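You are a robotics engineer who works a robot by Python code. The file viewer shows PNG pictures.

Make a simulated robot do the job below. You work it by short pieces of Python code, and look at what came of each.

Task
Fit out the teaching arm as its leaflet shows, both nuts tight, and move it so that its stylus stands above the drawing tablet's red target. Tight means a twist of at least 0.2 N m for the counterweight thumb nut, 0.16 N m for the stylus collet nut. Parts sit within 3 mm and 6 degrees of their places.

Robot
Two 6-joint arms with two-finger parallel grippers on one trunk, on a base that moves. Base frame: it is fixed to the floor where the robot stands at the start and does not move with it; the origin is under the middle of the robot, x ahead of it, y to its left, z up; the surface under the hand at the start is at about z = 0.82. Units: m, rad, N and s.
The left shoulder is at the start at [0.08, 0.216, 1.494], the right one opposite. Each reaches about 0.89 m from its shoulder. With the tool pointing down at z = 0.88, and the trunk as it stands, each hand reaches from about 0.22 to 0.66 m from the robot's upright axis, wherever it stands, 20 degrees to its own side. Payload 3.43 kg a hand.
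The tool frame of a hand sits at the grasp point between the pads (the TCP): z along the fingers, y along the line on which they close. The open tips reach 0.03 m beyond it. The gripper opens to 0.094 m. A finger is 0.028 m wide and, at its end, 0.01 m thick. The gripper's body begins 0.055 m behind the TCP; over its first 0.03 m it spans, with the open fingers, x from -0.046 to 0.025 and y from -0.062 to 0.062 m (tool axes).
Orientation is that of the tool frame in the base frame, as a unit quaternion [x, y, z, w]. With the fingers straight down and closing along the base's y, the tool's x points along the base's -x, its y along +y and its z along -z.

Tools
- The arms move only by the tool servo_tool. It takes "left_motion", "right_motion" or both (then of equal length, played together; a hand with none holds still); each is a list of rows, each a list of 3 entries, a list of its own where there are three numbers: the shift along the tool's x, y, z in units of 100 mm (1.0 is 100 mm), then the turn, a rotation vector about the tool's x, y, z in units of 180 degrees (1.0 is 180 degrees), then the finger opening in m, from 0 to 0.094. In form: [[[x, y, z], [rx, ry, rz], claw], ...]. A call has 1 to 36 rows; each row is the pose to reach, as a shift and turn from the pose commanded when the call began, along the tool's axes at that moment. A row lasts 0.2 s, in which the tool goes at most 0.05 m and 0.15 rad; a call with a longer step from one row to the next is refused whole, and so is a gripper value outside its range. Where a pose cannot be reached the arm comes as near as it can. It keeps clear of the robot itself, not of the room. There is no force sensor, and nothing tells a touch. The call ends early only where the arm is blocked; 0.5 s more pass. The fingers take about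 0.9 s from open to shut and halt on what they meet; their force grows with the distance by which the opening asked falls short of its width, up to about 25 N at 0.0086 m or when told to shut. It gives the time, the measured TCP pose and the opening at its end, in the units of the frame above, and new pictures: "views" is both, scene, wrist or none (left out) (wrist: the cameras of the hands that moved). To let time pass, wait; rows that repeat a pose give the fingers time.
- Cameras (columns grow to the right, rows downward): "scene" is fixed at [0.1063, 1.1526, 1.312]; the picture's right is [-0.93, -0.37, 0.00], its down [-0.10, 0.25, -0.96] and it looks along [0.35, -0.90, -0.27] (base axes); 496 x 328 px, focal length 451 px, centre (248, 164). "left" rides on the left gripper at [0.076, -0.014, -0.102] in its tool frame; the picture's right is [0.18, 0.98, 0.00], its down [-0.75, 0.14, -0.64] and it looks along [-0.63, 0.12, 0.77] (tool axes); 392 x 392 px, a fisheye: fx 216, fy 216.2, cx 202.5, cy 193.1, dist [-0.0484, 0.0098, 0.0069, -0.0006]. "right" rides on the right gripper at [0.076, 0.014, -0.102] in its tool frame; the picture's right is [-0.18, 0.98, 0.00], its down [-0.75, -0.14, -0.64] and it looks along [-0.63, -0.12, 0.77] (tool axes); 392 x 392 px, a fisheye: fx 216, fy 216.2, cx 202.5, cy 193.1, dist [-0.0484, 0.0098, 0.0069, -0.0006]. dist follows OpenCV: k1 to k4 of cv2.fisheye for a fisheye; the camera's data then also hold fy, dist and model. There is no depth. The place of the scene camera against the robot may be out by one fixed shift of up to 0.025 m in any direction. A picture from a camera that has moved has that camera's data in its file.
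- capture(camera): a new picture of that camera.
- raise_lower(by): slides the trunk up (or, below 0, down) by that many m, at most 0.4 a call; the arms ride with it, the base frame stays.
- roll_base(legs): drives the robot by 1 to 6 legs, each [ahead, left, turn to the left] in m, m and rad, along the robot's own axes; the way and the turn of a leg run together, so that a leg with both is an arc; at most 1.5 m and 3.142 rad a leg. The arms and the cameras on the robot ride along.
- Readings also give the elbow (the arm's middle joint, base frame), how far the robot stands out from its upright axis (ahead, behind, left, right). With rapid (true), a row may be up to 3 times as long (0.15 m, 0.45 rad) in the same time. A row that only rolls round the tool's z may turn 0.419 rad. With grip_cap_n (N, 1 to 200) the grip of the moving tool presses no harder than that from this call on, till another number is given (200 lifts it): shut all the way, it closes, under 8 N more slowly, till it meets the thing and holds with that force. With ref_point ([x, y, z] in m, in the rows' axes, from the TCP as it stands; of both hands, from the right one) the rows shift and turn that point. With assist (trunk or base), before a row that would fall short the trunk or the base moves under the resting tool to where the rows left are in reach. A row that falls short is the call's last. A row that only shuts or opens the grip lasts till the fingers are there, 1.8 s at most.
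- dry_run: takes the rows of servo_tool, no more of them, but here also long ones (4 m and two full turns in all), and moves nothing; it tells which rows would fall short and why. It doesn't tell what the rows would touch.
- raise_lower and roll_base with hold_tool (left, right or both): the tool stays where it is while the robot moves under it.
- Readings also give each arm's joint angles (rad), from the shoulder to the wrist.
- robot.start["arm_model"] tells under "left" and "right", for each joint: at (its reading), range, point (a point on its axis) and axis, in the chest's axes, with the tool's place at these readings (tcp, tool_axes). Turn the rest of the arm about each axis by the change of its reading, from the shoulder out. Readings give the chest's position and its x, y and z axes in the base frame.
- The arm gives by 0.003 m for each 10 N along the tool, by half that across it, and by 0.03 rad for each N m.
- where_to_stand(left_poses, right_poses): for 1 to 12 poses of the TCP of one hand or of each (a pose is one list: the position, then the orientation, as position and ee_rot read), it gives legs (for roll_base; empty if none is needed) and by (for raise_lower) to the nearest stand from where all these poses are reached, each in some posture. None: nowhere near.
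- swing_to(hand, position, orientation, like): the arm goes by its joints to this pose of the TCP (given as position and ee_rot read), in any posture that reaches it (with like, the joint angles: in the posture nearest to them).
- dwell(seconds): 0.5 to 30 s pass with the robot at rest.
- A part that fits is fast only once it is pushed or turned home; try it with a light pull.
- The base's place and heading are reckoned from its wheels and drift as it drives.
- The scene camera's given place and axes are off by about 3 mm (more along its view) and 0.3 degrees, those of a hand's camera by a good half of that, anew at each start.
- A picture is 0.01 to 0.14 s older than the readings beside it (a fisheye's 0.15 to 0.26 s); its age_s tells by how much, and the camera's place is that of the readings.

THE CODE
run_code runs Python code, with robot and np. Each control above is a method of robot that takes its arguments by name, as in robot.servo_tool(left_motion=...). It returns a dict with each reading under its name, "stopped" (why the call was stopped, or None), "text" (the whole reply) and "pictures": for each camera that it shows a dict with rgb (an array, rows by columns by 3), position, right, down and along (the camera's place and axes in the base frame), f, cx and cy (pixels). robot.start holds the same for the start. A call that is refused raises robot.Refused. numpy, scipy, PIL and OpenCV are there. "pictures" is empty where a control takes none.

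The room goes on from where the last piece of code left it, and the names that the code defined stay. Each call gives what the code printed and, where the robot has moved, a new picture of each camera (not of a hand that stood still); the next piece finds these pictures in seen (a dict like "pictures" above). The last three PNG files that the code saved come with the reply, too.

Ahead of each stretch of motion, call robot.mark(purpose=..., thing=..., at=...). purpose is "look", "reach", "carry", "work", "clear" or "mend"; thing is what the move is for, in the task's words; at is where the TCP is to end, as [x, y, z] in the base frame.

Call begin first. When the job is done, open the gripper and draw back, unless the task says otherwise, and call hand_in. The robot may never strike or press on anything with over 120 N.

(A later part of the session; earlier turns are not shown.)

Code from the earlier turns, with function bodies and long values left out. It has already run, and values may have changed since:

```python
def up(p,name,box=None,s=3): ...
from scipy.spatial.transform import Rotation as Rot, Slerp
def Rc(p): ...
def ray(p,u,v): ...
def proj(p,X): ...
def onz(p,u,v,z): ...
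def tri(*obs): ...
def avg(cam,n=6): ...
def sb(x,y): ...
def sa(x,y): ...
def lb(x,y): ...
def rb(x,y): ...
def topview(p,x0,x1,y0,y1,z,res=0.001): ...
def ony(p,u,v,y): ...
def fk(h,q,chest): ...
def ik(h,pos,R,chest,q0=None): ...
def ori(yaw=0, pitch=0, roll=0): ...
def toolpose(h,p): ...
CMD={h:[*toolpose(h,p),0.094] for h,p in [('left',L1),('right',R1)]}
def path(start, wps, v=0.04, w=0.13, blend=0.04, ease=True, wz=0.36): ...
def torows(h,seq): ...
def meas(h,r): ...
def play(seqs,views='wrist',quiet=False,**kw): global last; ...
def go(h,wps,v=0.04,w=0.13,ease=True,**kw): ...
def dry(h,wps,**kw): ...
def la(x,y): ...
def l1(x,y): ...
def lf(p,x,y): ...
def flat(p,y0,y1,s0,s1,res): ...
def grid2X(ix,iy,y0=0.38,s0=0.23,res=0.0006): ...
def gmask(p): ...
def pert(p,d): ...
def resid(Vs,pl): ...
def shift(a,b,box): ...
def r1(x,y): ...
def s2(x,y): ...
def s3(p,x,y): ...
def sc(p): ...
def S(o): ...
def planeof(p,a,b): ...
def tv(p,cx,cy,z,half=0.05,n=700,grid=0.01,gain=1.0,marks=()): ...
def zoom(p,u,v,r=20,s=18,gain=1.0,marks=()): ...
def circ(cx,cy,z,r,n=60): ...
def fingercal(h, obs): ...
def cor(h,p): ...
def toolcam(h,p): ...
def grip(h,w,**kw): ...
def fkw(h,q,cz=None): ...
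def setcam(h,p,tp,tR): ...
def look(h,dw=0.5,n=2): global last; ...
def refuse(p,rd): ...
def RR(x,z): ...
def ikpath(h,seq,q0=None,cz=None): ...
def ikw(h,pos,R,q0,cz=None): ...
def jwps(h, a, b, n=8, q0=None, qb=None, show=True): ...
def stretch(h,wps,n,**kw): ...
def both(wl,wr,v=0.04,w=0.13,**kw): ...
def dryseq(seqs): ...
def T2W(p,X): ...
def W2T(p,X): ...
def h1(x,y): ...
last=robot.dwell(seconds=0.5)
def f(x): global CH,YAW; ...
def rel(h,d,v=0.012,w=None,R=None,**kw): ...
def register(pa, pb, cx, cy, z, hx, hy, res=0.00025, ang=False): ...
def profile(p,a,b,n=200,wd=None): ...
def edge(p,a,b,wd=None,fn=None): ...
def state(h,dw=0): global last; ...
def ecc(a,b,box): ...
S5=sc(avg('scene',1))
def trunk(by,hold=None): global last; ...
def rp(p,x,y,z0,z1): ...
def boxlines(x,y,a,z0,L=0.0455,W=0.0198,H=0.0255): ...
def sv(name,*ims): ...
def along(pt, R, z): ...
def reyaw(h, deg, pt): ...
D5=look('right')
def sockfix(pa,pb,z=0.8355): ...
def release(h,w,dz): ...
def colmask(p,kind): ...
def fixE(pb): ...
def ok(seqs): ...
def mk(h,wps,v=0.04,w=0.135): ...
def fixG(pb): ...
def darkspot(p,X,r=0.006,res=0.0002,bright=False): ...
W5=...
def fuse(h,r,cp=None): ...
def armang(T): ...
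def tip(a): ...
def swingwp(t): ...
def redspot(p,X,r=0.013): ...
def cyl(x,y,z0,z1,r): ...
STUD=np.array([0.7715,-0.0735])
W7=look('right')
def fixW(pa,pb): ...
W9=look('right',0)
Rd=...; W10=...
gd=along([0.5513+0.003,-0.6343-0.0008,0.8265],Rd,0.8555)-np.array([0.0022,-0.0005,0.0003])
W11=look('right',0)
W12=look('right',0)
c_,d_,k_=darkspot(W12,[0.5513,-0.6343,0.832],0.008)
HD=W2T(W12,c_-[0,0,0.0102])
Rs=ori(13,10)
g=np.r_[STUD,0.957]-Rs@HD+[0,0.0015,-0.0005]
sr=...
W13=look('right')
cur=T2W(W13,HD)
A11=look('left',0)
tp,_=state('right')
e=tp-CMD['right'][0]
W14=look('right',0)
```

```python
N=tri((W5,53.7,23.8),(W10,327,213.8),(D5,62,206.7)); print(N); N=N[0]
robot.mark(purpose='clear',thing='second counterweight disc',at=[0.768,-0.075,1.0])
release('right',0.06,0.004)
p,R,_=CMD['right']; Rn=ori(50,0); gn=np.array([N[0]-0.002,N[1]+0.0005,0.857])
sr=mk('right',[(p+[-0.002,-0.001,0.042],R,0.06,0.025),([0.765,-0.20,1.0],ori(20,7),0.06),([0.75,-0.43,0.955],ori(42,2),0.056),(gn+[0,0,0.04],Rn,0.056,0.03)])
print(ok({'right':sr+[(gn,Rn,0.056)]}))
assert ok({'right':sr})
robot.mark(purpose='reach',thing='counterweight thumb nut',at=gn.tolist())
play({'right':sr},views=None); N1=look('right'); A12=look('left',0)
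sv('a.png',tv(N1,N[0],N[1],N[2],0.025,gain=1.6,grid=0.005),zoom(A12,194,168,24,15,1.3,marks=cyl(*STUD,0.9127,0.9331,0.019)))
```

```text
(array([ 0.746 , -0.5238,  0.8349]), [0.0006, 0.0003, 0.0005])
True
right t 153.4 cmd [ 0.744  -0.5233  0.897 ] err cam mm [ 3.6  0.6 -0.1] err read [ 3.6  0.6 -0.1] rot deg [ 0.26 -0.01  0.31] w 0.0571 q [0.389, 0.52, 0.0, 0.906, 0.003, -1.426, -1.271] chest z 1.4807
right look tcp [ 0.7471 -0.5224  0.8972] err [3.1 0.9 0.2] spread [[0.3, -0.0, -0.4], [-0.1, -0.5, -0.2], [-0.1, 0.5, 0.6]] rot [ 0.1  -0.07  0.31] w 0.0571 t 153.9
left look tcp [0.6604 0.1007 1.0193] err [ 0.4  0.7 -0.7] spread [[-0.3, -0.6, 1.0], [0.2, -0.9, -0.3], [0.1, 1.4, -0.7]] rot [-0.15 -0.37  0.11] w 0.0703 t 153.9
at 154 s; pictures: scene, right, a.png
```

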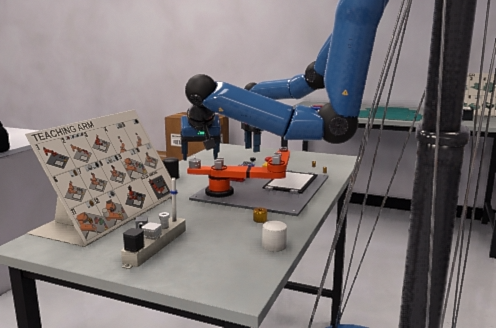

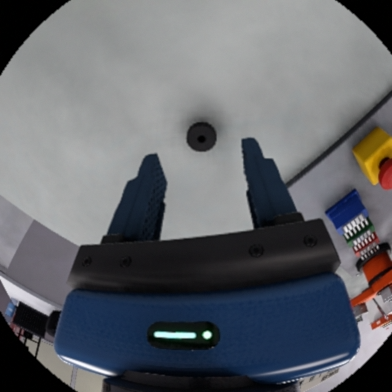

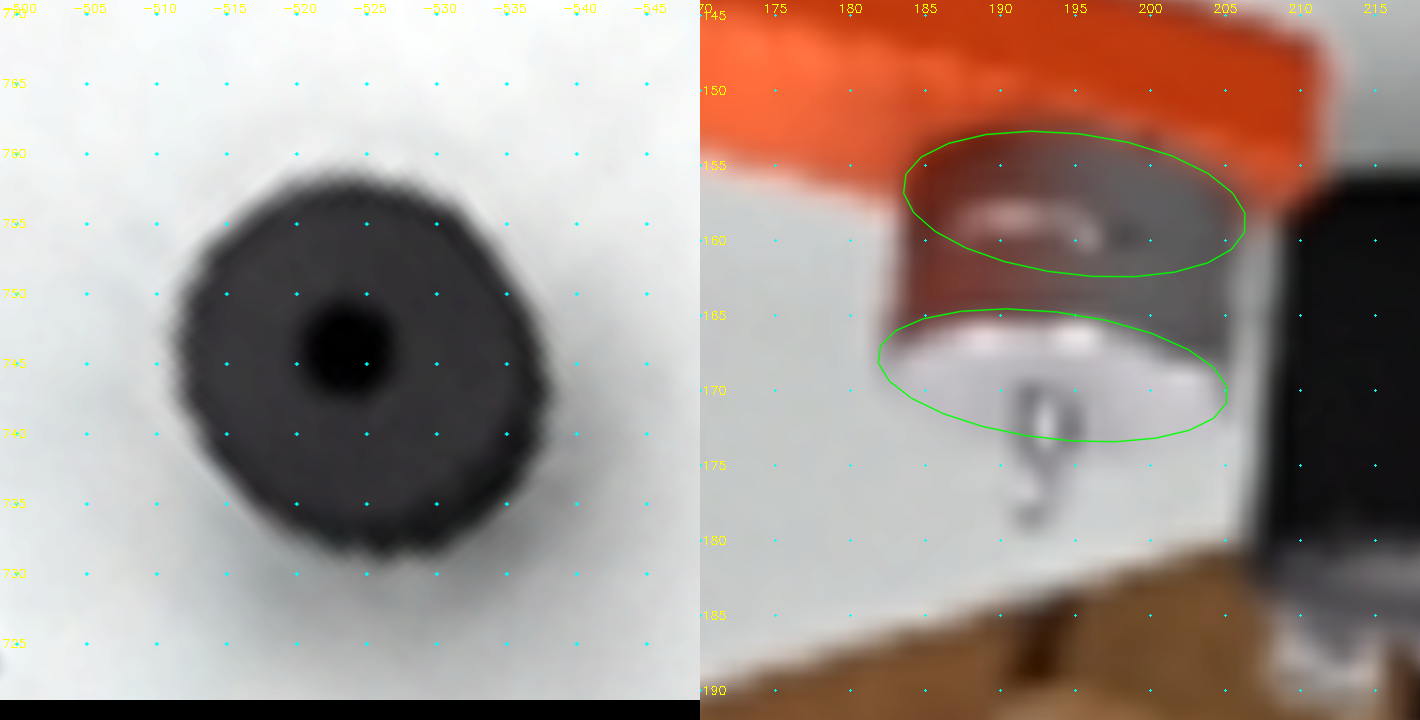

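```python
gn=np.array([0.746,-0.5236,0.856])-np.array([0.003,0.0008,0.0003])
go('right',[(gn,Rn,0.057,0.014)],views=None,quiet=True)
N2=look('right',0); c_,d_,k_=darkspot(N2,[0.746,-0.5236,0.835],0.007); print(c_,d_,k_,W2T(N2,c_)*1e3)
assert k_>12 and 0.005<d_<0.009
grip('right',0.0); N3=look('right',0); c_,d_,k_=darkspot(N3,[0.746,-0.5236,0.835],0.007); HN=W2T(N3,c_-[0,0,0.0135]); print(c_,d_,HN*1e3)
sv('a.png',zoom(N3,202,158,35,10,2.0))
Rs=ori(175,0); g=np.r_[STUD,0.975]-Rs@HN+[-0.001,0.001,-0.001]
sr=mk('right',[(gn+[0,0.003,0.05],ori(52,0),0.0,0.025),([0.755,-0.38,0.985],ori(100,0),0.0),([0.768,-0.16,1.01],ori(160,0),0.0),(g,Rs,0.0,0.025)],w=0.14)
print(len(sr),ok({'right':sr}))
```

```text
right look tcp [ 0.7457 -0.5261  0.858 ] err [ 2.7 -1.7  2.3] spread [[-0.4, -0.1, -0.6], [0.7, -0.3, 0.3], [-0.3, 0.4, 0.3]] rot [ 0.12 -0.12  0.22] w 0.0571 t 155.3
[ 0.74650214 -0.5249406   0.835     ] 0.006904352870101911 44.669567 [-1.3545938   0.11701464 22.95663968]
right width 0.0235 t 156.2
right look tcp [ 0.7458 -0.526   0.8579] err [ 2.8 -1.6  2.2] spread [[-0.2, -0.1, -0.3], [0.5, -0.3, -0.1], [-0.2, 0.4, 0.4]] rot [ 0.09 -0.08  0.18] w 0.0235 t 156.2
[ 0.74664063 -0.5247422   0.835     ] 0.0074267581809243826 [-1.43001815  0.20050974 36.44506471]
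21 True
at 156 s; pictures: scene, right, a.png
```

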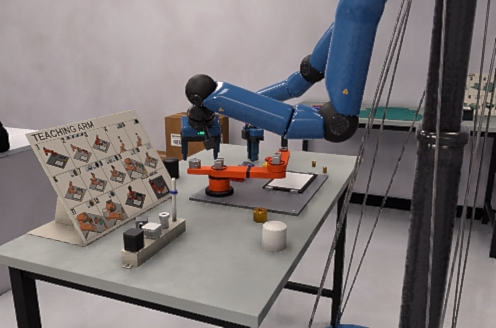

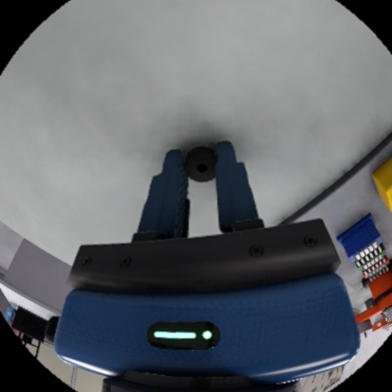

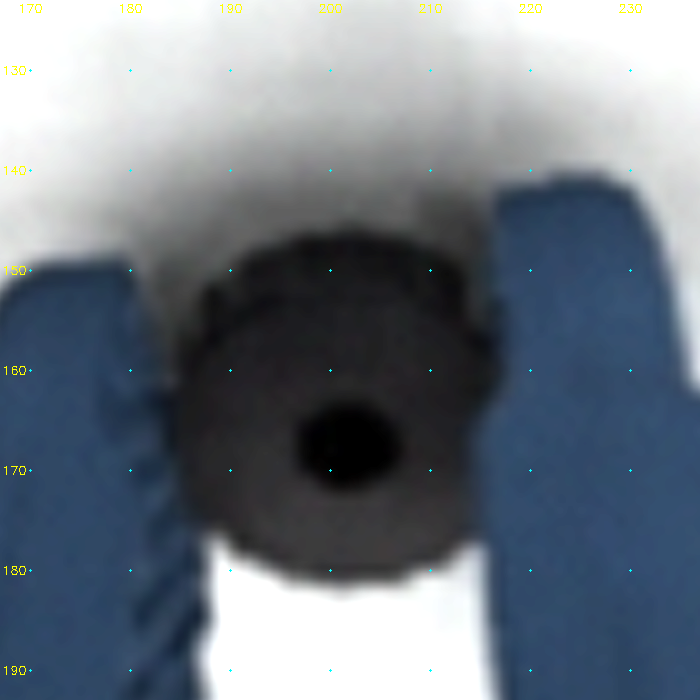

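```python
robot.mark(purpose='carry',thing='counterweight thumb nut',at=[0.7715,-0.0735,0.982])
play({'right':sr},views=None); N4=look('right'); A13=look('left',0); cur=T2W(N4,HN); print(cur,ecc(N3,N4,(190,157,213,177)))
sv('a.png',zoom(N4,202,135,36,10,1.2,marks=cyl(*STUD,0.9335,0.95,0.00275)+[circ(*STUD,0.9335,0.019)]),zoom(A13,194,185,24,15,1.3,marks=cyl(*STUD,0.9335,0.95,0.00275)+cyl(*cur[:2],cur[2]+0.005,cur[2]+0.0135,0.0125)))
```

```text
right t 161.0 cmd [ 0.7719 -0.0724  1.0104] err cam mm [ 0.4 -1.1 -0.4] err read [ 0.4 -1.1 -0.4] rot deg [ 0.12  0.22 -0.04] w 0.0235 q [-0.464, 0.639, 0.0, 1.047, 0.0, -1.689, -2.597] chest z 1.484
right look tcp [ 0.7726 -0.0734  1.0102] err [ 0.6 -0.9 -0.3] spread [[-0.3, 0.1, -0.2], [-0.3, -0.4, 0.5], [0.6, 0.4, -0.3]] rot [-0.03  0.09  0.08] w 0.0235 t 161.5
left look tcp [0.6605 0.1009 1.0194] err [ 0.5  0.9 -0.6] spread [[-0.4, -0.5, 0.9], [0.3, -1.0, 0.1], [0.1, 1.5, -1.0]] rot [-0.14 -0.38  0.11] w 0.0703 t 161.5
[ 0.77107076 -0.07345959  0.97372006] [ 0.62 -0.47]
at 161 s; pictures: scene, right, a.png
```

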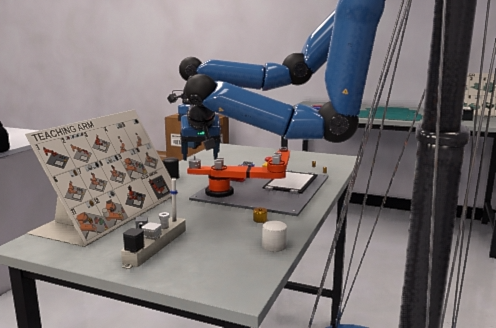

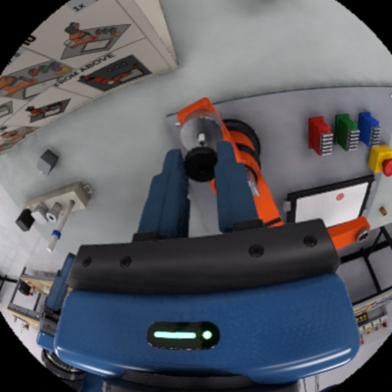

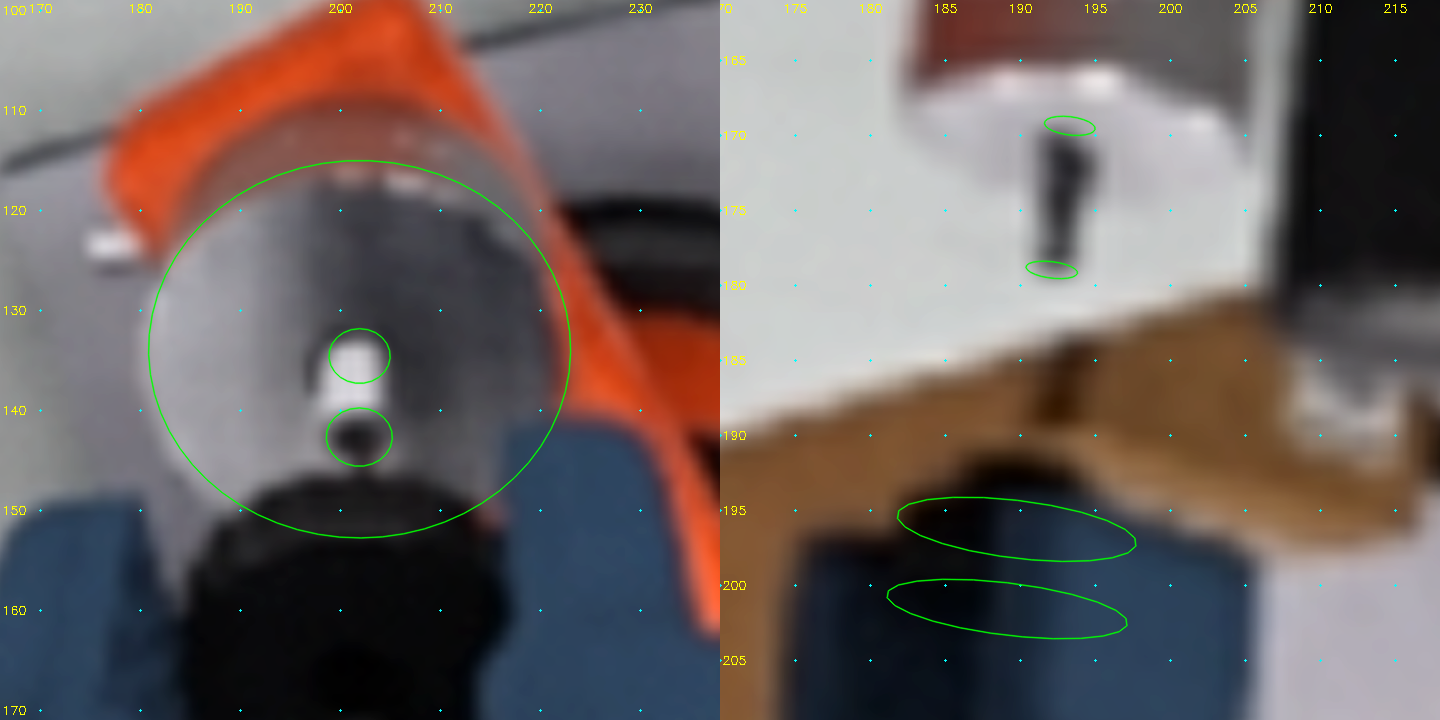

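```python
p,R,_=CMD['right']; d=np.array([-0.0004,0.0004,0])
go('right',[(p+d+[0,0,-0.018],R,0.0,0.012),(p+d+[0,0,-0.030],R,0.0,0.004)],views=None,quiet=True)
N5=look('right'); A14=look('left',0); cur=T2W(N5,HN); print(cur,ecc(N4,N5,(190,157,213,177)))
sv('a.png',zoom(N5,202,150,36,10,1.6,marks=[circ(*STUD,0.935,0.019)]),zoom(A14,194,175,24,15,1.3,marks=cyl(*cur[:2],cur[2]+0.005,cur[2]+0.0135,0.0125)))
```

```text
right look tcp [ 0.7732 -0.0711  0.9873] err [1.6 0.9 6.9] spread [[-0.6, 0.5, -0.9], [1.0, -1.0, -0.4], [-0.4, 0.5, 1.3]] rot [-0.13  0.02  0.1 ] w 0.0235 t 163.4
left look tcp [0.6599 0.1001 1.0197] err [-0.1  0.1 -0.3] spread [[-0.1, -0.9, 0.0], [1.0, -0.1, -0.4], [-0.9, 1.0, 0.4]] rot [-0.11 -0.37  0.11] w 0.0703 t 163.4
[ 0.7717141  -0.07124099  0.9508933 ] [ 0.28 -0.06]
at 163 s; pictures: scene, right, a.png
```

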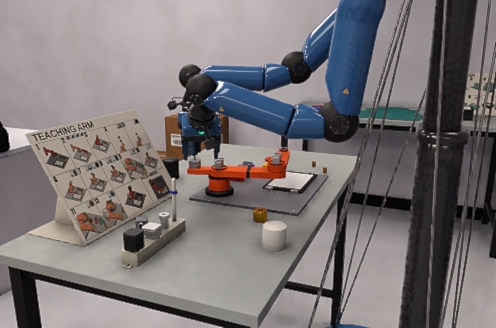

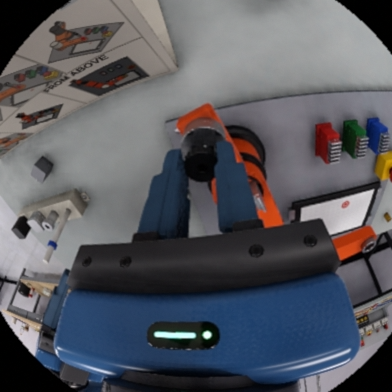

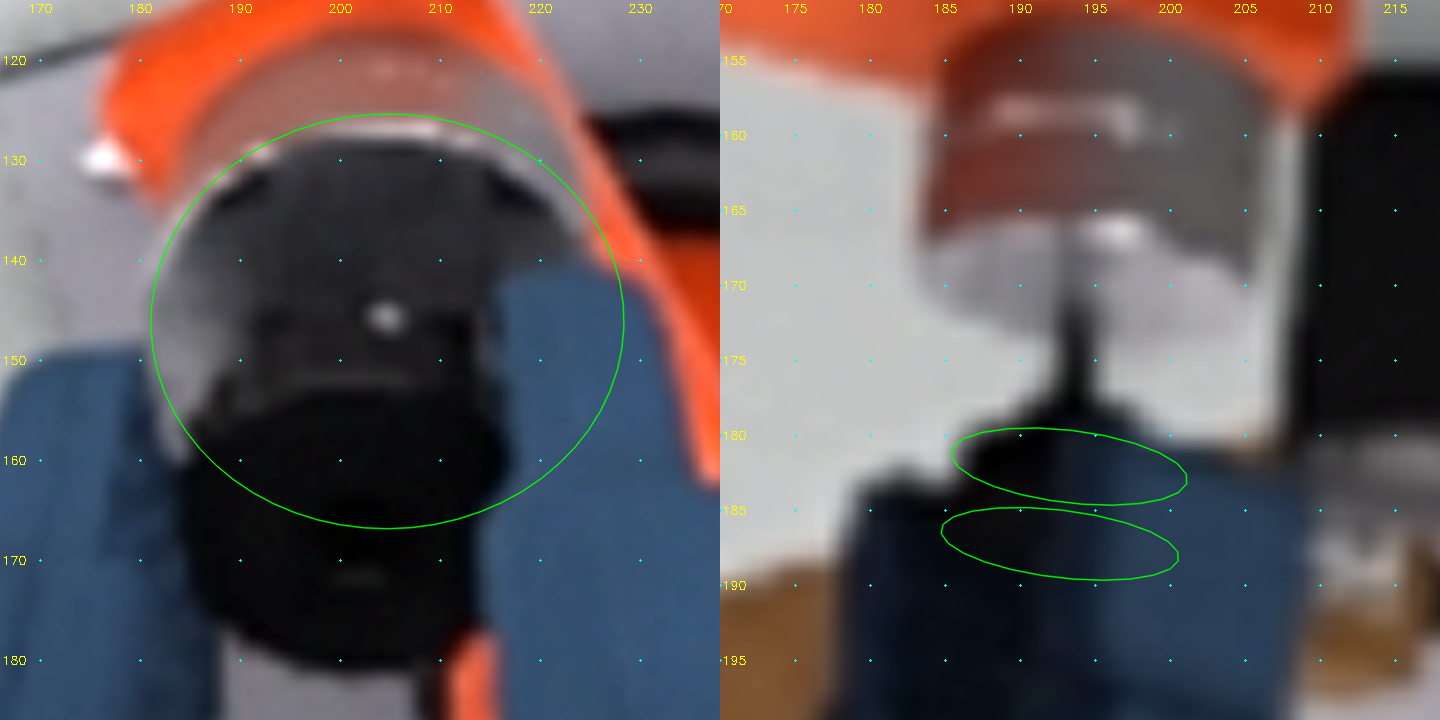

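```python
def fixN(pb):
    a=[register(N4,pb,0.787,-0.069,0.9135,0.008,0.022),register(N4,pb,0.695,-0.232,0.868,0.022,0.012),register(N4,pb,0.549,-0.295,0.84,0.012,0.012)]; print(a); return a[0][0]*1e-3
print(onz(N4,201.5,143,0.951),fixN(N5),cur)
sv('a.png',tv(N4,0.775,-0.0735,0.9135,0.035),tv(N5,0.775,-0.0735,0.9135,0.035))
```

```text
[(array([1.27, 0.1 ]), 0.864), (array([-0.09,  0.35]), 0.945), (array([0.52, 0.48]), 0.994)]
[ 0.77177848 -0.07325306  0.951     ] [0.00127 0.0001 ] [ 0.7717141  -0.07124099  0.9508933 ]
at 163 s; pictures: a.png
```

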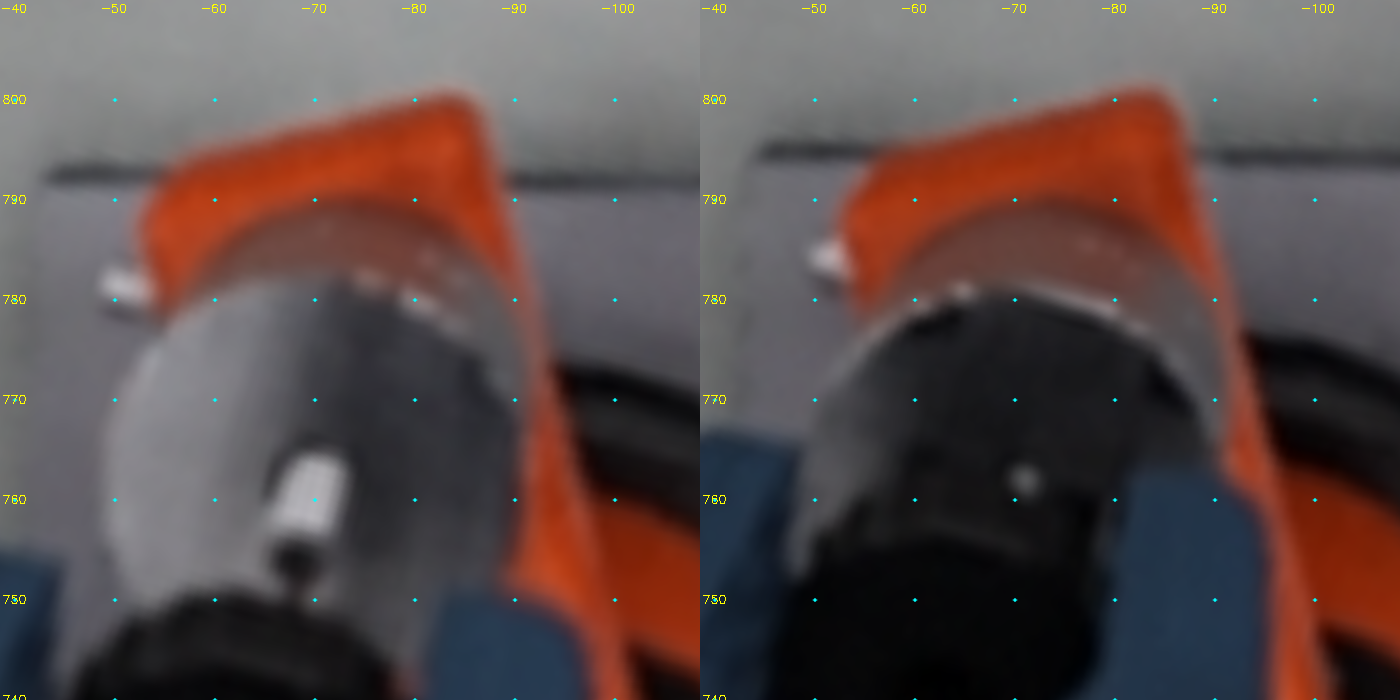

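```python
p,R,_=CMD['right']
go('right',[(p+[0,-0.0003,0.0065],R,0.0,0.005),(p+[0.0003,-0.0021,0.0062],R,0.0,0.001),(p+[0.0003,-0.0021,0.003],R,0.0,0.003)],views=None,quiet=True)
N6=look('right'); cur=T2W(N6,HN); print(cur,np.array([0.7718,-0.0733])+fixN(N6),ecc(N5,N6,(190,172,213,186)))
A15=look('left',0)
sv('a.png',zoom(N6,202,150,36,10,1.6,marks=[circ(*STUD,0.935,0.019)]),zoom(A15,194,175,24,15,1.3))
```

```text
right look tcp [ 0.7735 -0.074   0.9848] err [1.7 0.1 1.4] spread [[0.4, 0.5, -0.1], [-1.0, -0.9, -0.2], [0.7, 0.4, 0.3]] rot [0.12 0.06 0.19] w 0.0235 t 165.3
[(array([ 1.42, -0.09]), 0.848), (array([0.2 , 0.33]), 0.958), (array([0.63, 0.28]), 0.989)]
[ 0.77206162 -0.07401404  0.94836936] [ 0.77322 -0.07339] [-1.92 -0.31]
left look tcp [0.6604 0.1006 1.0189] err [ 0.4  0.6 -1.1] spread [[-1.1, 0.5, 0.3], [0.4, -0.7, 0.4], [0.7, 0.2, -0.7]] rot [-0.14 -0.33  0.13] w 0.0703 t 165.3
at 165 s; pictures: scene, a.png
```

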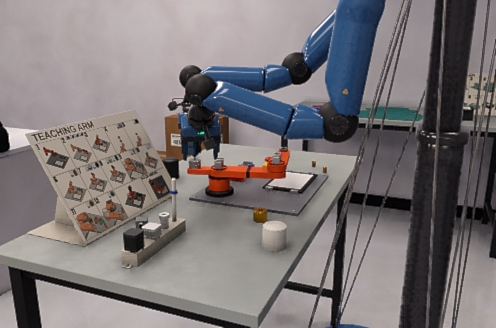

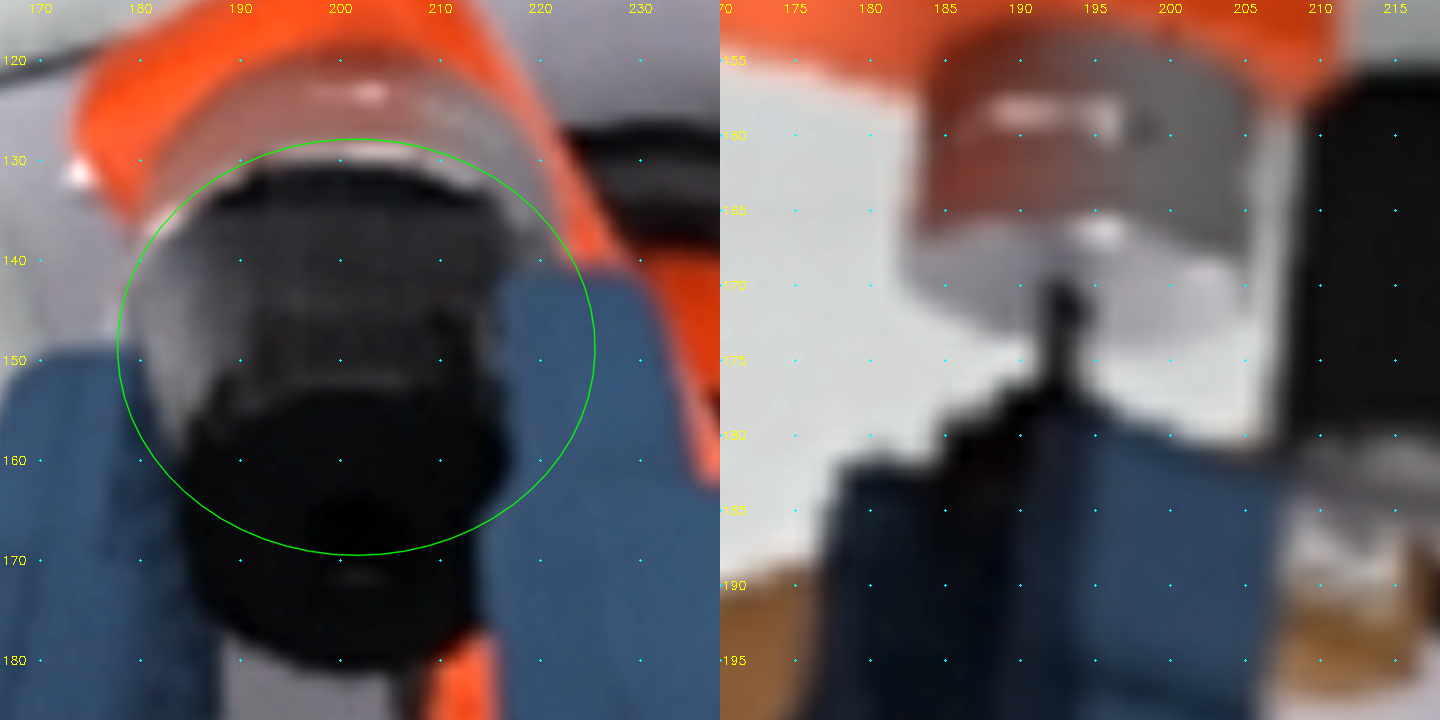

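```python
rel('right',[0,0,-0.004],v=0.003)
N7=look('right',0); print(T2W(N7,HN)); print(last['text'])
```

```text
right look tcp [ 0.7734 -0.0742  0.9809] err [ 1.5 -0.1  1.4] spread [[0.3, 0.5, -1.1], [-0.5, -0.7, -0.5], [0.1, 0.2, 1.6]] rot [0.08 0.04 0.23] w 0.0235 t 166.2
[ 0.77189317 -0.07425414  0.9444143 ]
time_s: 166.2
left_position: [0.6592, 0.101, 1.0192]
left_ee_rot: [0.476, 0.826, -0.15, 0.263]
left_width: 0.0703
left_joint angles: [0.283, -0.01, 0.0, 1.906, 0.599, -1.695, -1.187]
left_elbow: [0.302, 0.1162, 1.1189]
right_position: [0.7737, -0.0737, 0.9798]
right_ee_rot: [0.999, -0.042, 0.0, -0.001]
right_width: 0.0235
right_joint angles: [-0.461, 0.644, 0.0, 0.946, 0.002, -1.59, -2.601]
right_elbow: [0.4882, -0.2177, 1.2128]
right joints allow a turn about the tool's z of: [5.585, -0.349]
trunk travel left (down, up): [-0.815, 0.025]
robot x, y, heading: [0.189, -0.106, -0.005]
stands out: [0.69, 0.358, 0.371, 0.352]
chest position: [0.1856, -0.1076, 1.4836]
chest axes: [[1.0, -0.0037, 0.0002], [0.0037, 1.0, -0.0004], [-0.0002, 0.0004, 1.0]]
at 166 s; pictures: scene, right
```

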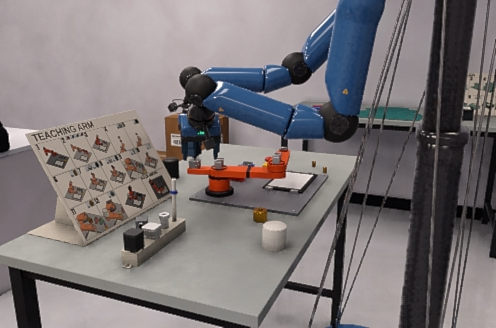

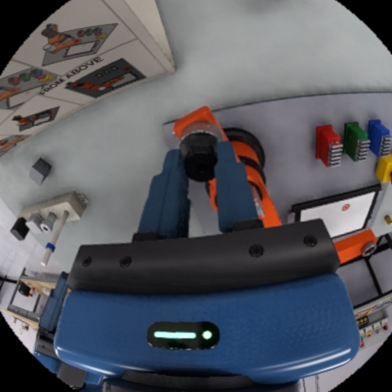

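```python
rel('right',[0,0.0003,-0.006],v=0.003)
N8=look('right',0); print(T2W(N8,HN))
```

```text
right look tcp [ 0.7732 -0.0738  0.9768] err [1.3 0.  3.4] spread [[0.3, 0.7, -0.9], [-0.0, -0.8, -0.1], [-0.3, 0.1, 1.1]] rot [0.11 0.08 0.18] w 0.0235 t 167.1
[ 0.77165948 -0.07381568  0.94039298]
at 167 s; pictures: scene, right
```

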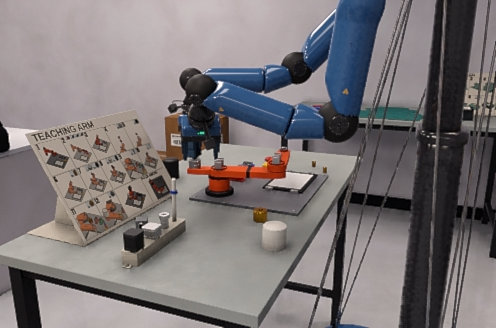

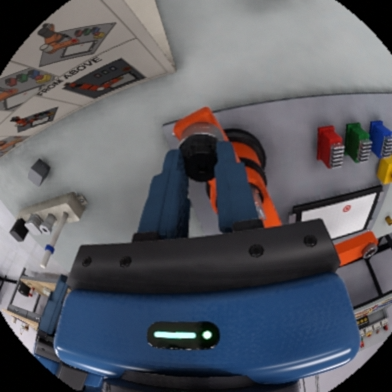

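```python
def screwseq(h,H,deg,dz,step=0.3,w=None):
    p0,R0_,w0=CMD[h]; c0=p0+R0_@np.array([H[0],H[1],0]); n=int(np.ceil(abs(np.radians(deg))/step+0.6)); out=[]
    ts=np.r_[0.6,np.arange(1,n-1)+0.6,n-0.8] if n>1 else np.array([1.]); ts=ts/ts[-1]
    for t in ts:
        R=Rot.from_euler('z',deg*t,degrees=True).as_matrix()@R0_
        out.append((c0-R@np.array([H[0],H[1],0])+[0,0,dz*t],R,w0 if w is None else w))
    return out
def yawerr(h):
    tp,tR,_=fuse(h,last); return np.degrees(Rot.from_matrix(tR@CMD[h][1].T).as_rotvec()[2])
robot.mark(purpose='work',thing='counterweight thumb nut',at=[0.7715,-0.0735,0.972])
s_=screwseq('right',HN,-160,-0.001,0.28)
try: play({'right':s_},views=None,quiet=True)
except robot.Refused as e:
    print('refused',e)
N9=look('right',0); print(T2W(N9,HN),last['right_joint angles'])
```

```text
right look tcp [ 0.7707 -0.0738  0.9764] err [1.6 0.6 3.9] spread [[0.4, -0.1, -0.5], [0.2, -0.6, 0.2], [-0.7, 0.6, 0.3]] rot [ 0.08 -0.22  0.47] w 0.0235 t 169.7
[ 0.77215197 -0.07322238  0.93993462] [-0.464, 0.637, 0.0, 0.946, 0.0, -1.58, 0.19]
at 170 s; pictures: scene, right
```

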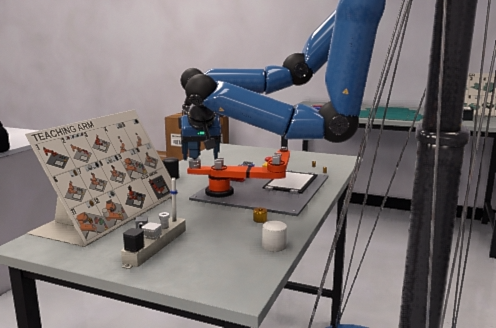

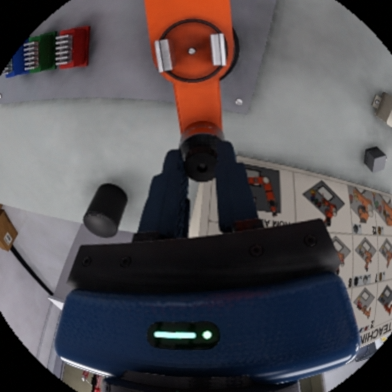

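```python
play({'right':screwseq('right',HN,-154,-0.0003,0.35)},views=None,quiet=True)
N10=look('right',0); print(T2W(N10,HN),last['right_joint angles']); A16=look('left',0)
sv('a.png',zoom(A16,194,172,20,18,1.3),zoom(N10,202,160,36,10,2.0))
```

```text
right look tcp [ 0.7732 -0.0725  0.9765] err [1.9 0.3 4.4] spread [[-0.5, 0.8, 0.5], [-0.2, -0.9, -0.5], [0.7, 0.1, -0.0]] rot [-0.08  0.14  0.35] w 0.0235 t 171.8
[ 0.77221532 -0.07361544  0.94008236] [-0.464, 0.653, 0.0, 0.916, 0.0, -1.573, 2.88]
left look tcp [0.66   0.1003 1.0197] err [ 0.   0.3 -0.3] spread [[-1.0, 0.2, -0.3], [0.8, -0.3, -0.2], [0.2, 0.1, 0.5]] rot [-0.12 -0.34  0.11] w 0.0703 t 171.8
at 172 s; pictures: scene, right, a.png
```

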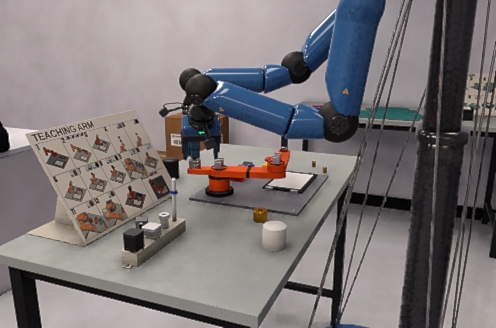

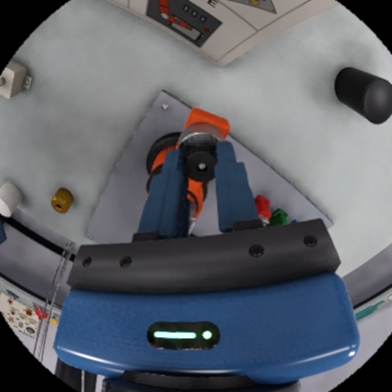

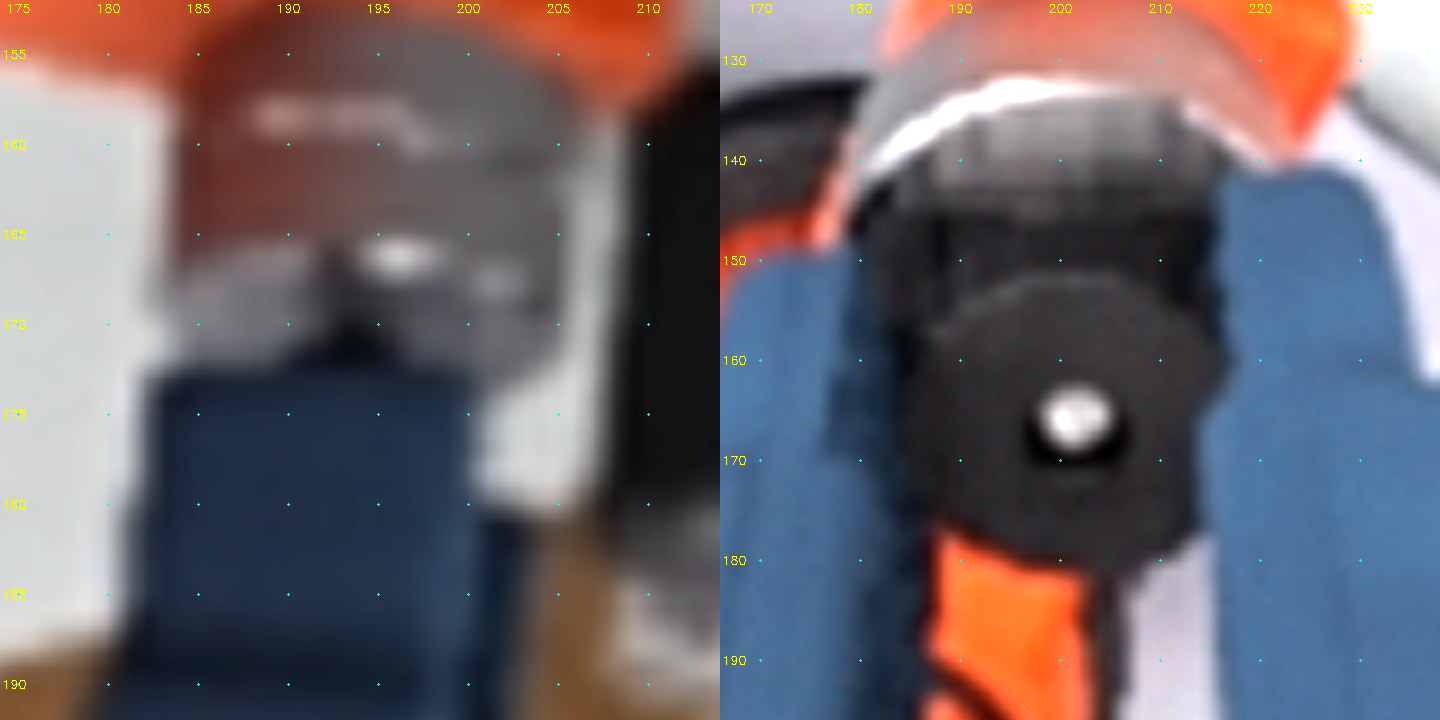

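```python
sv('a.png',*[zoom(p,202,164,12,15,g_) for p,g_ in [(N7,5),(N8,5),(N9,4),(N10,2)]])
sv('b.png',*[zoom(p,202,150,24,7.5,g_) for p,g_ in [(N7,2),(N8,2),(N9,2),(N10,1.5)]])
```

```text
at 172 s; pictures: a.png, b.png
```

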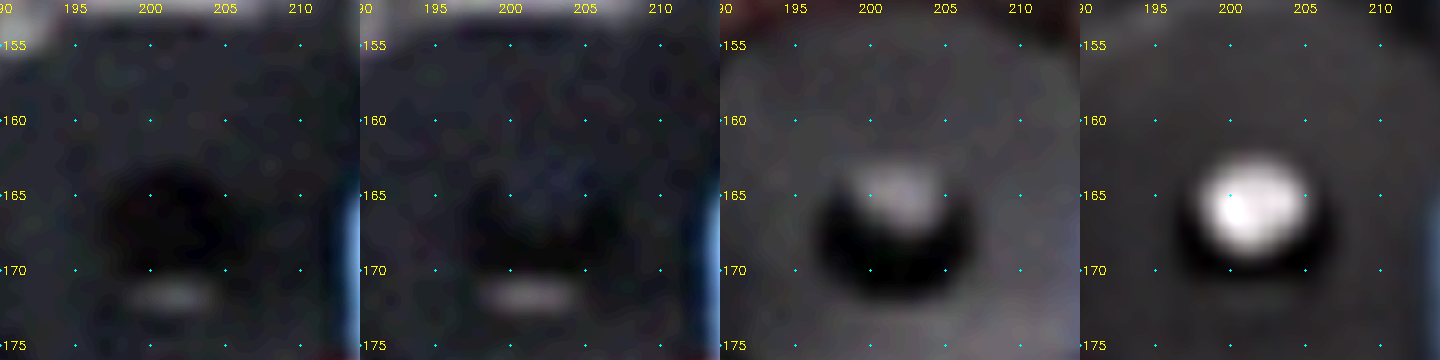

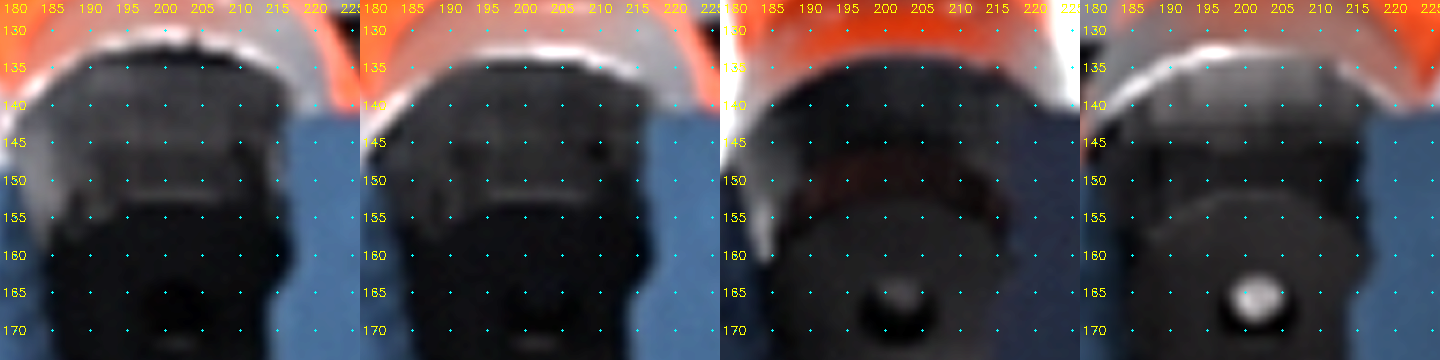

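```python
def regrip(h,H,deg,wopen,dz=0.0,look_=True):
    p,R,w=CMD[h]; c0=p+R@np.array([H[0],H[1],0])
    play({h:[(p+[0,0,dz],R,w),(p+[0,0,dz],R,wopen)]},views=None,quiet=True)
    n=int(np.ceil(abs(np.radians(deg))/0.41+0.4)); ts=np.r_[np.arange(1,n)-0.2,n-0.4]/(n-0.4); p=CMD[h][0]; c0[2]=p[2]
    play({h:[(p+(c0-p)*t,Rot.from_euler('z',deg*t,degrees=True).as_matrix()@R,wopen) for t in ts]},views=None,quiet=True)
    q=look(h,0) if look_ else None
    return q
N11=regrip('right',HN,328,0.045,dz=0.0025)
sv('a.png',zoom(N11,202,160,30,12,2.5),zoom(look('left',0),194,172,20,18,1.3))
```

```text
right look tcp [ 0.7719 -0.0734  0.9751] err [1.5 0.5 0.5] spread [[-0.3, 0.2, -1.0], [0.0, -0.7, 1.1], [0.3, 0.4, -0.0]] rot [0.09 0.12 0.35] w 0.0453 t 176.1
left look tcp [0.661  0.1007 1.0193] err [ 1.   0.7 -0.7] spread [[-0.3, -0.4, 0.7], [-0.1, -0.8, 0.3], [0.4, 1.2, -1.0]] rot [-0.11 -0.35  0.12] w 0.0703 t 176.1
at 176 s; pictures: scene, right, a.png
```

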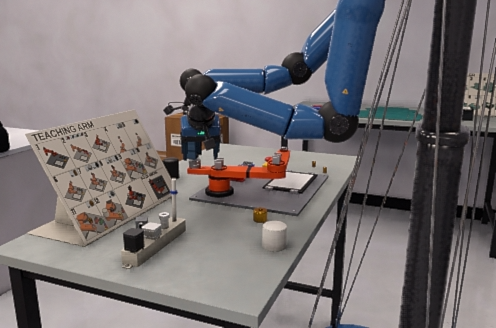

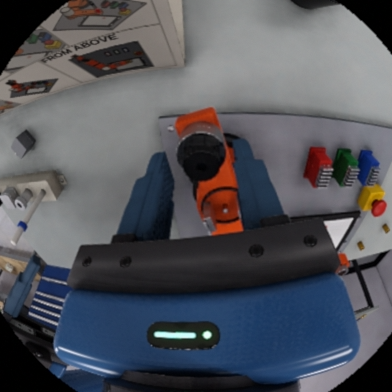

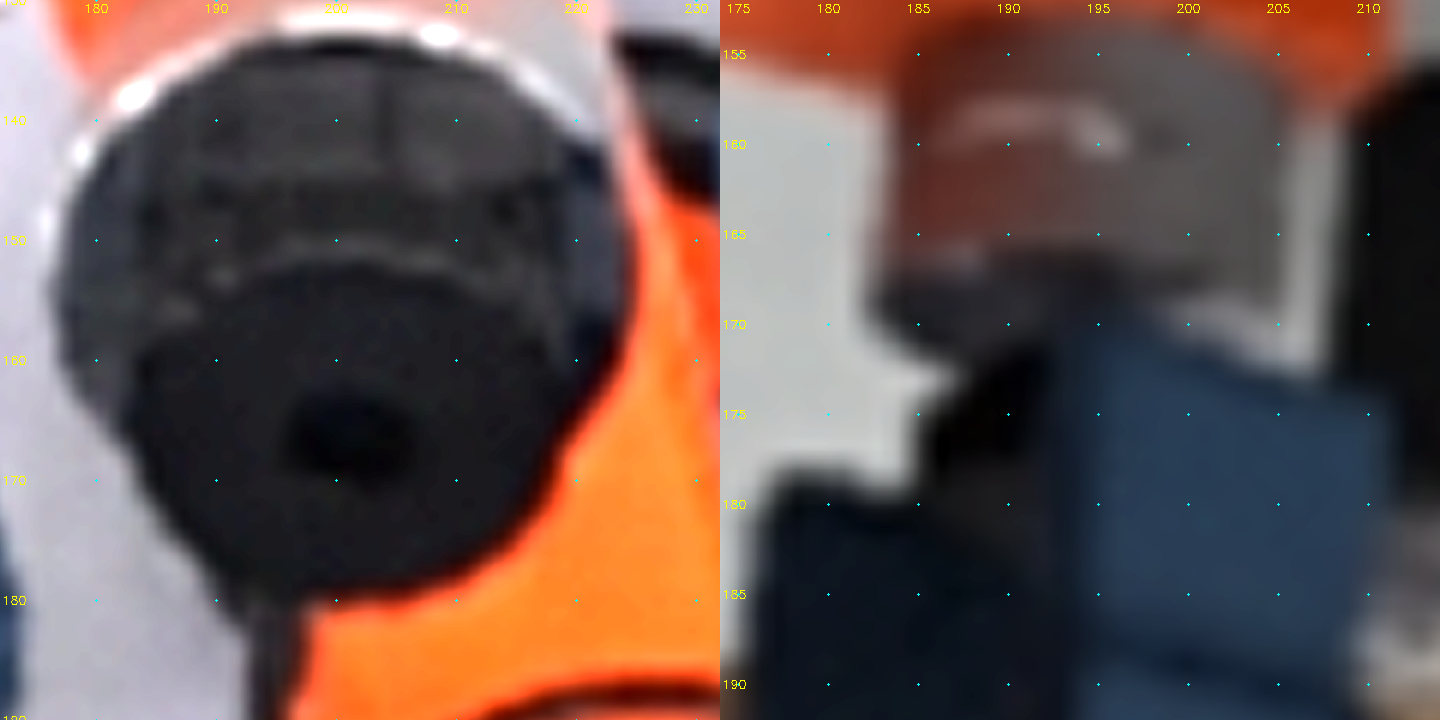

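```python
H0=np.zeros(3)
def turn(h,deg,dz,step=0.35,H=H0,dw=0):
    play({h:screwseq(h,H,deg,dz,step)},views=None,quiet=True)
    p=look(h,dw); q=last[h+'_joint angles']; print('   q',q,'yaw lag',round(yawerr(h),2)); return p
grip('right',0.0); state('right')
N12=turn('right',-164,-0.0015)
sv('a.png',zoom(N12,202,160,30,12,2.5))
```

```text
right width 0.0247 t 177.0
right cmd [ 0.7704 -0.0739  0.9746] at [ 0.7718 -0.0736  0.9754] err [1.4 0.3 0.7] rot [0.07 0.13 0.33] w 0.0247 t 177.0
right look tcp [ 0.7714 -0.0736  0.9754] err [1.  0.3 2.2] spread [[-0.3, 0.4, -1.4], [0.3, -0.9, 0.7], [0.0, 0.5, 0.6]] rot [-0.05 -0.1   0.16] w 0.0245 t 179.2
   q [-0.464, 0.641, 0.0, 0.937, -0.002, -1.576, 0.021] yaw lag 0.15
at 179 s; pictures: scene, right, a.png
```

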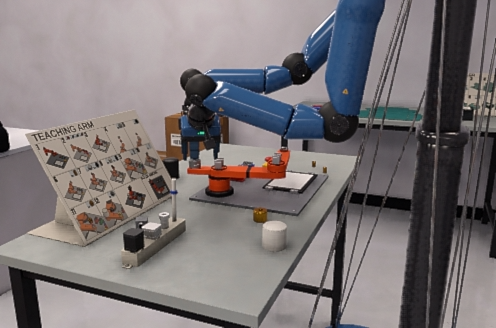

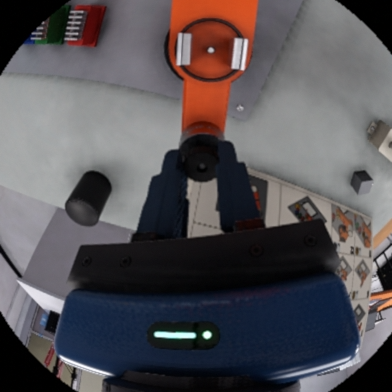

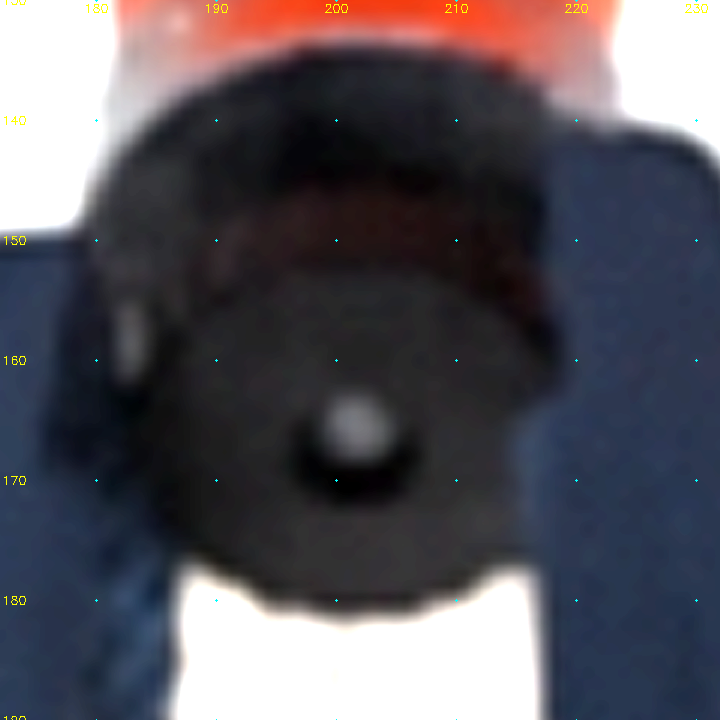

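```python
NS=[]
q=turn('right',-164,-0.0004); NS.append(q)
if yawerr('right')<0.7:
    regrip('right',H0,328,0.045,dz=0.0008,look_=False); grip('right',0.0)
    q=turn('right',-164,-0.0012); NS.append(q)
    if yawerr('right')<0.7:
        q=turn('right',-164,-0.0004); NS.append(q)
sv('a.png',*[zoom(p,202,160,24,9,2.2) for p in NS])
```

```text
right look tcp [ 0.7725 -0.0736  0.9743] err [2.1 0.3 1.6] spread [[-0.6, 0.9, -0.7], [-0.0, -0.8, 0.3], [0.6, -0.1, 0.4]] rot [ 0.01 -0.01  0.11] w 0.0245 t 181.4
   q [-0.463, 0.646, 0.0, 0.925, 0.0, -1.571, 2.883] yaw lag 0.1
right width 0.0249 t 186.7
right look tcp [ 0.7711 -0.0743  0.9731] err [ 0.7 -0.4  0.7] spread [[0.1, 0.0, 0.0], [0.0, -0.7, 0.1], [-0.2, 0.6, -0.1]] rot [ 0.03 -0.07  0.18] w 0.0249 t 188.9
   q [-0.463, 0.639, 0.0, 0.932, 0.0, -1.569, 0.019] yaw lag 0.19
right look tcp [ 0.7719 -0.0734  0.9732] err [1.5 0.5 1.3] spread [[0.3, 0.6, -1.0], [0.2, -1.0, 0.1], [-0.5, 0.4, 0.9]] rot [-0.05  0.05  0.18] w 0.0249 t 191.0
   q [-0.464, 0.646, 0.0, 0.92, -0.002, -1.567, 2.883] yaw lag 0.18
at 191 s; pictures: scene, right, a.png
```

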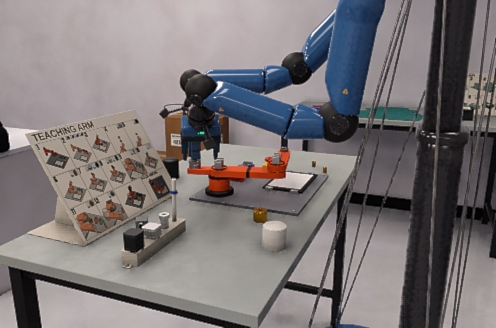

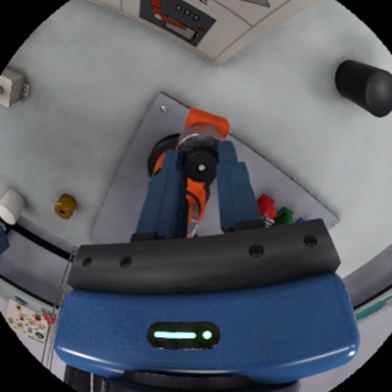

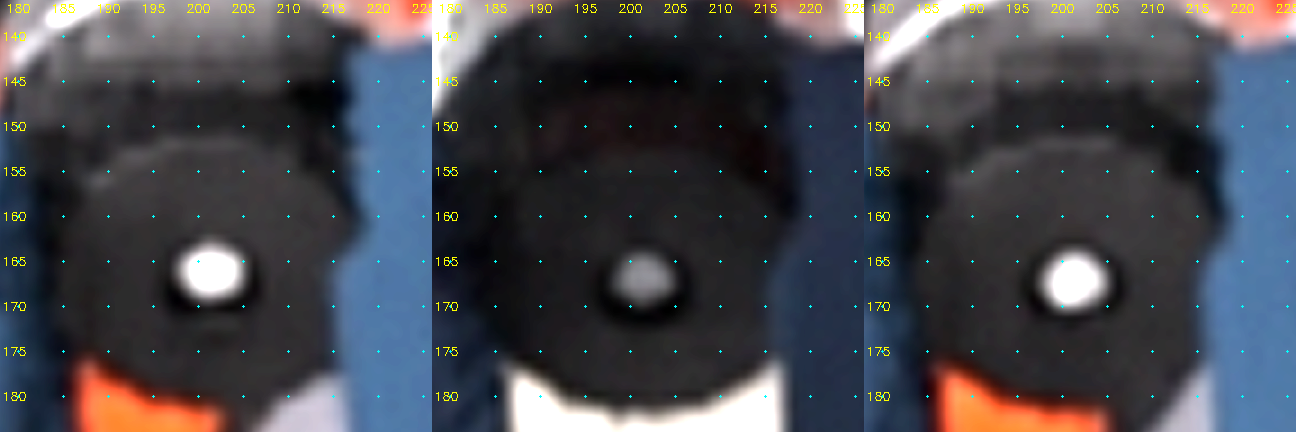

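```python
NS=[]
regrip('right',H0,328,0.045,dz=0.0003,look_=False); grip('right',0.0)
for k in range(3):
    q=turn('right',-328/3,-0.0006 if k==0 else -0.0003); NS.append(q)
    if yawerr('right')>0.6: break
sv('a.png',*[zoom(p,202,160,24,9,2.2) for p in NS])
```

```text
right width 0.024 t 196.3
right look tcp [ 0.7714 -0.0738  0.9725] err [1.  0.1 0.9] spread [[1.2, 1.0, -0.9], [-0.2, -1.7, 0.2], [-1.0, 0.7, 0.7]] rot [-0.05 -0.15  0.1 ] w 0.0239 t 198.1
   q [-0.463, 0.639, 0.0, 0.93, -0.002, -1.567, -0.932] yaw lag 0.05
right look tcp [ 0.7717 -0.0739  0.972 ] err [1.3 0.  0.6] spread [[1.1, 0.6, -0.7], [-0.3, -0.9, 0.3], [-0.7, 0.3, 0.4]] rot [ 0.08 -0.12  0.1 ] w 0.0238 t 199.8
   q [-0.463, 0.641, 0.0, 0.925, 0.0, -1.564, 0.976] yaw lag 0.06
right look tcp [ 0.7718 -0.0733  0.9719] err [1.4 0.6 0.9] spread [[0.4, 1.0, 0.1], [0.0, -1.2, 0.1], [-0.4, 0.1, -0.2]] rot [-0.04 -0.21  0.22] w 0.0233 t 201.9
   q [-0.464, 0.641, 0.0, 0.925, -0.002, -1.562, 2.883] yaw lag 0.18
at 202 s; pictures: scene, a.png
```

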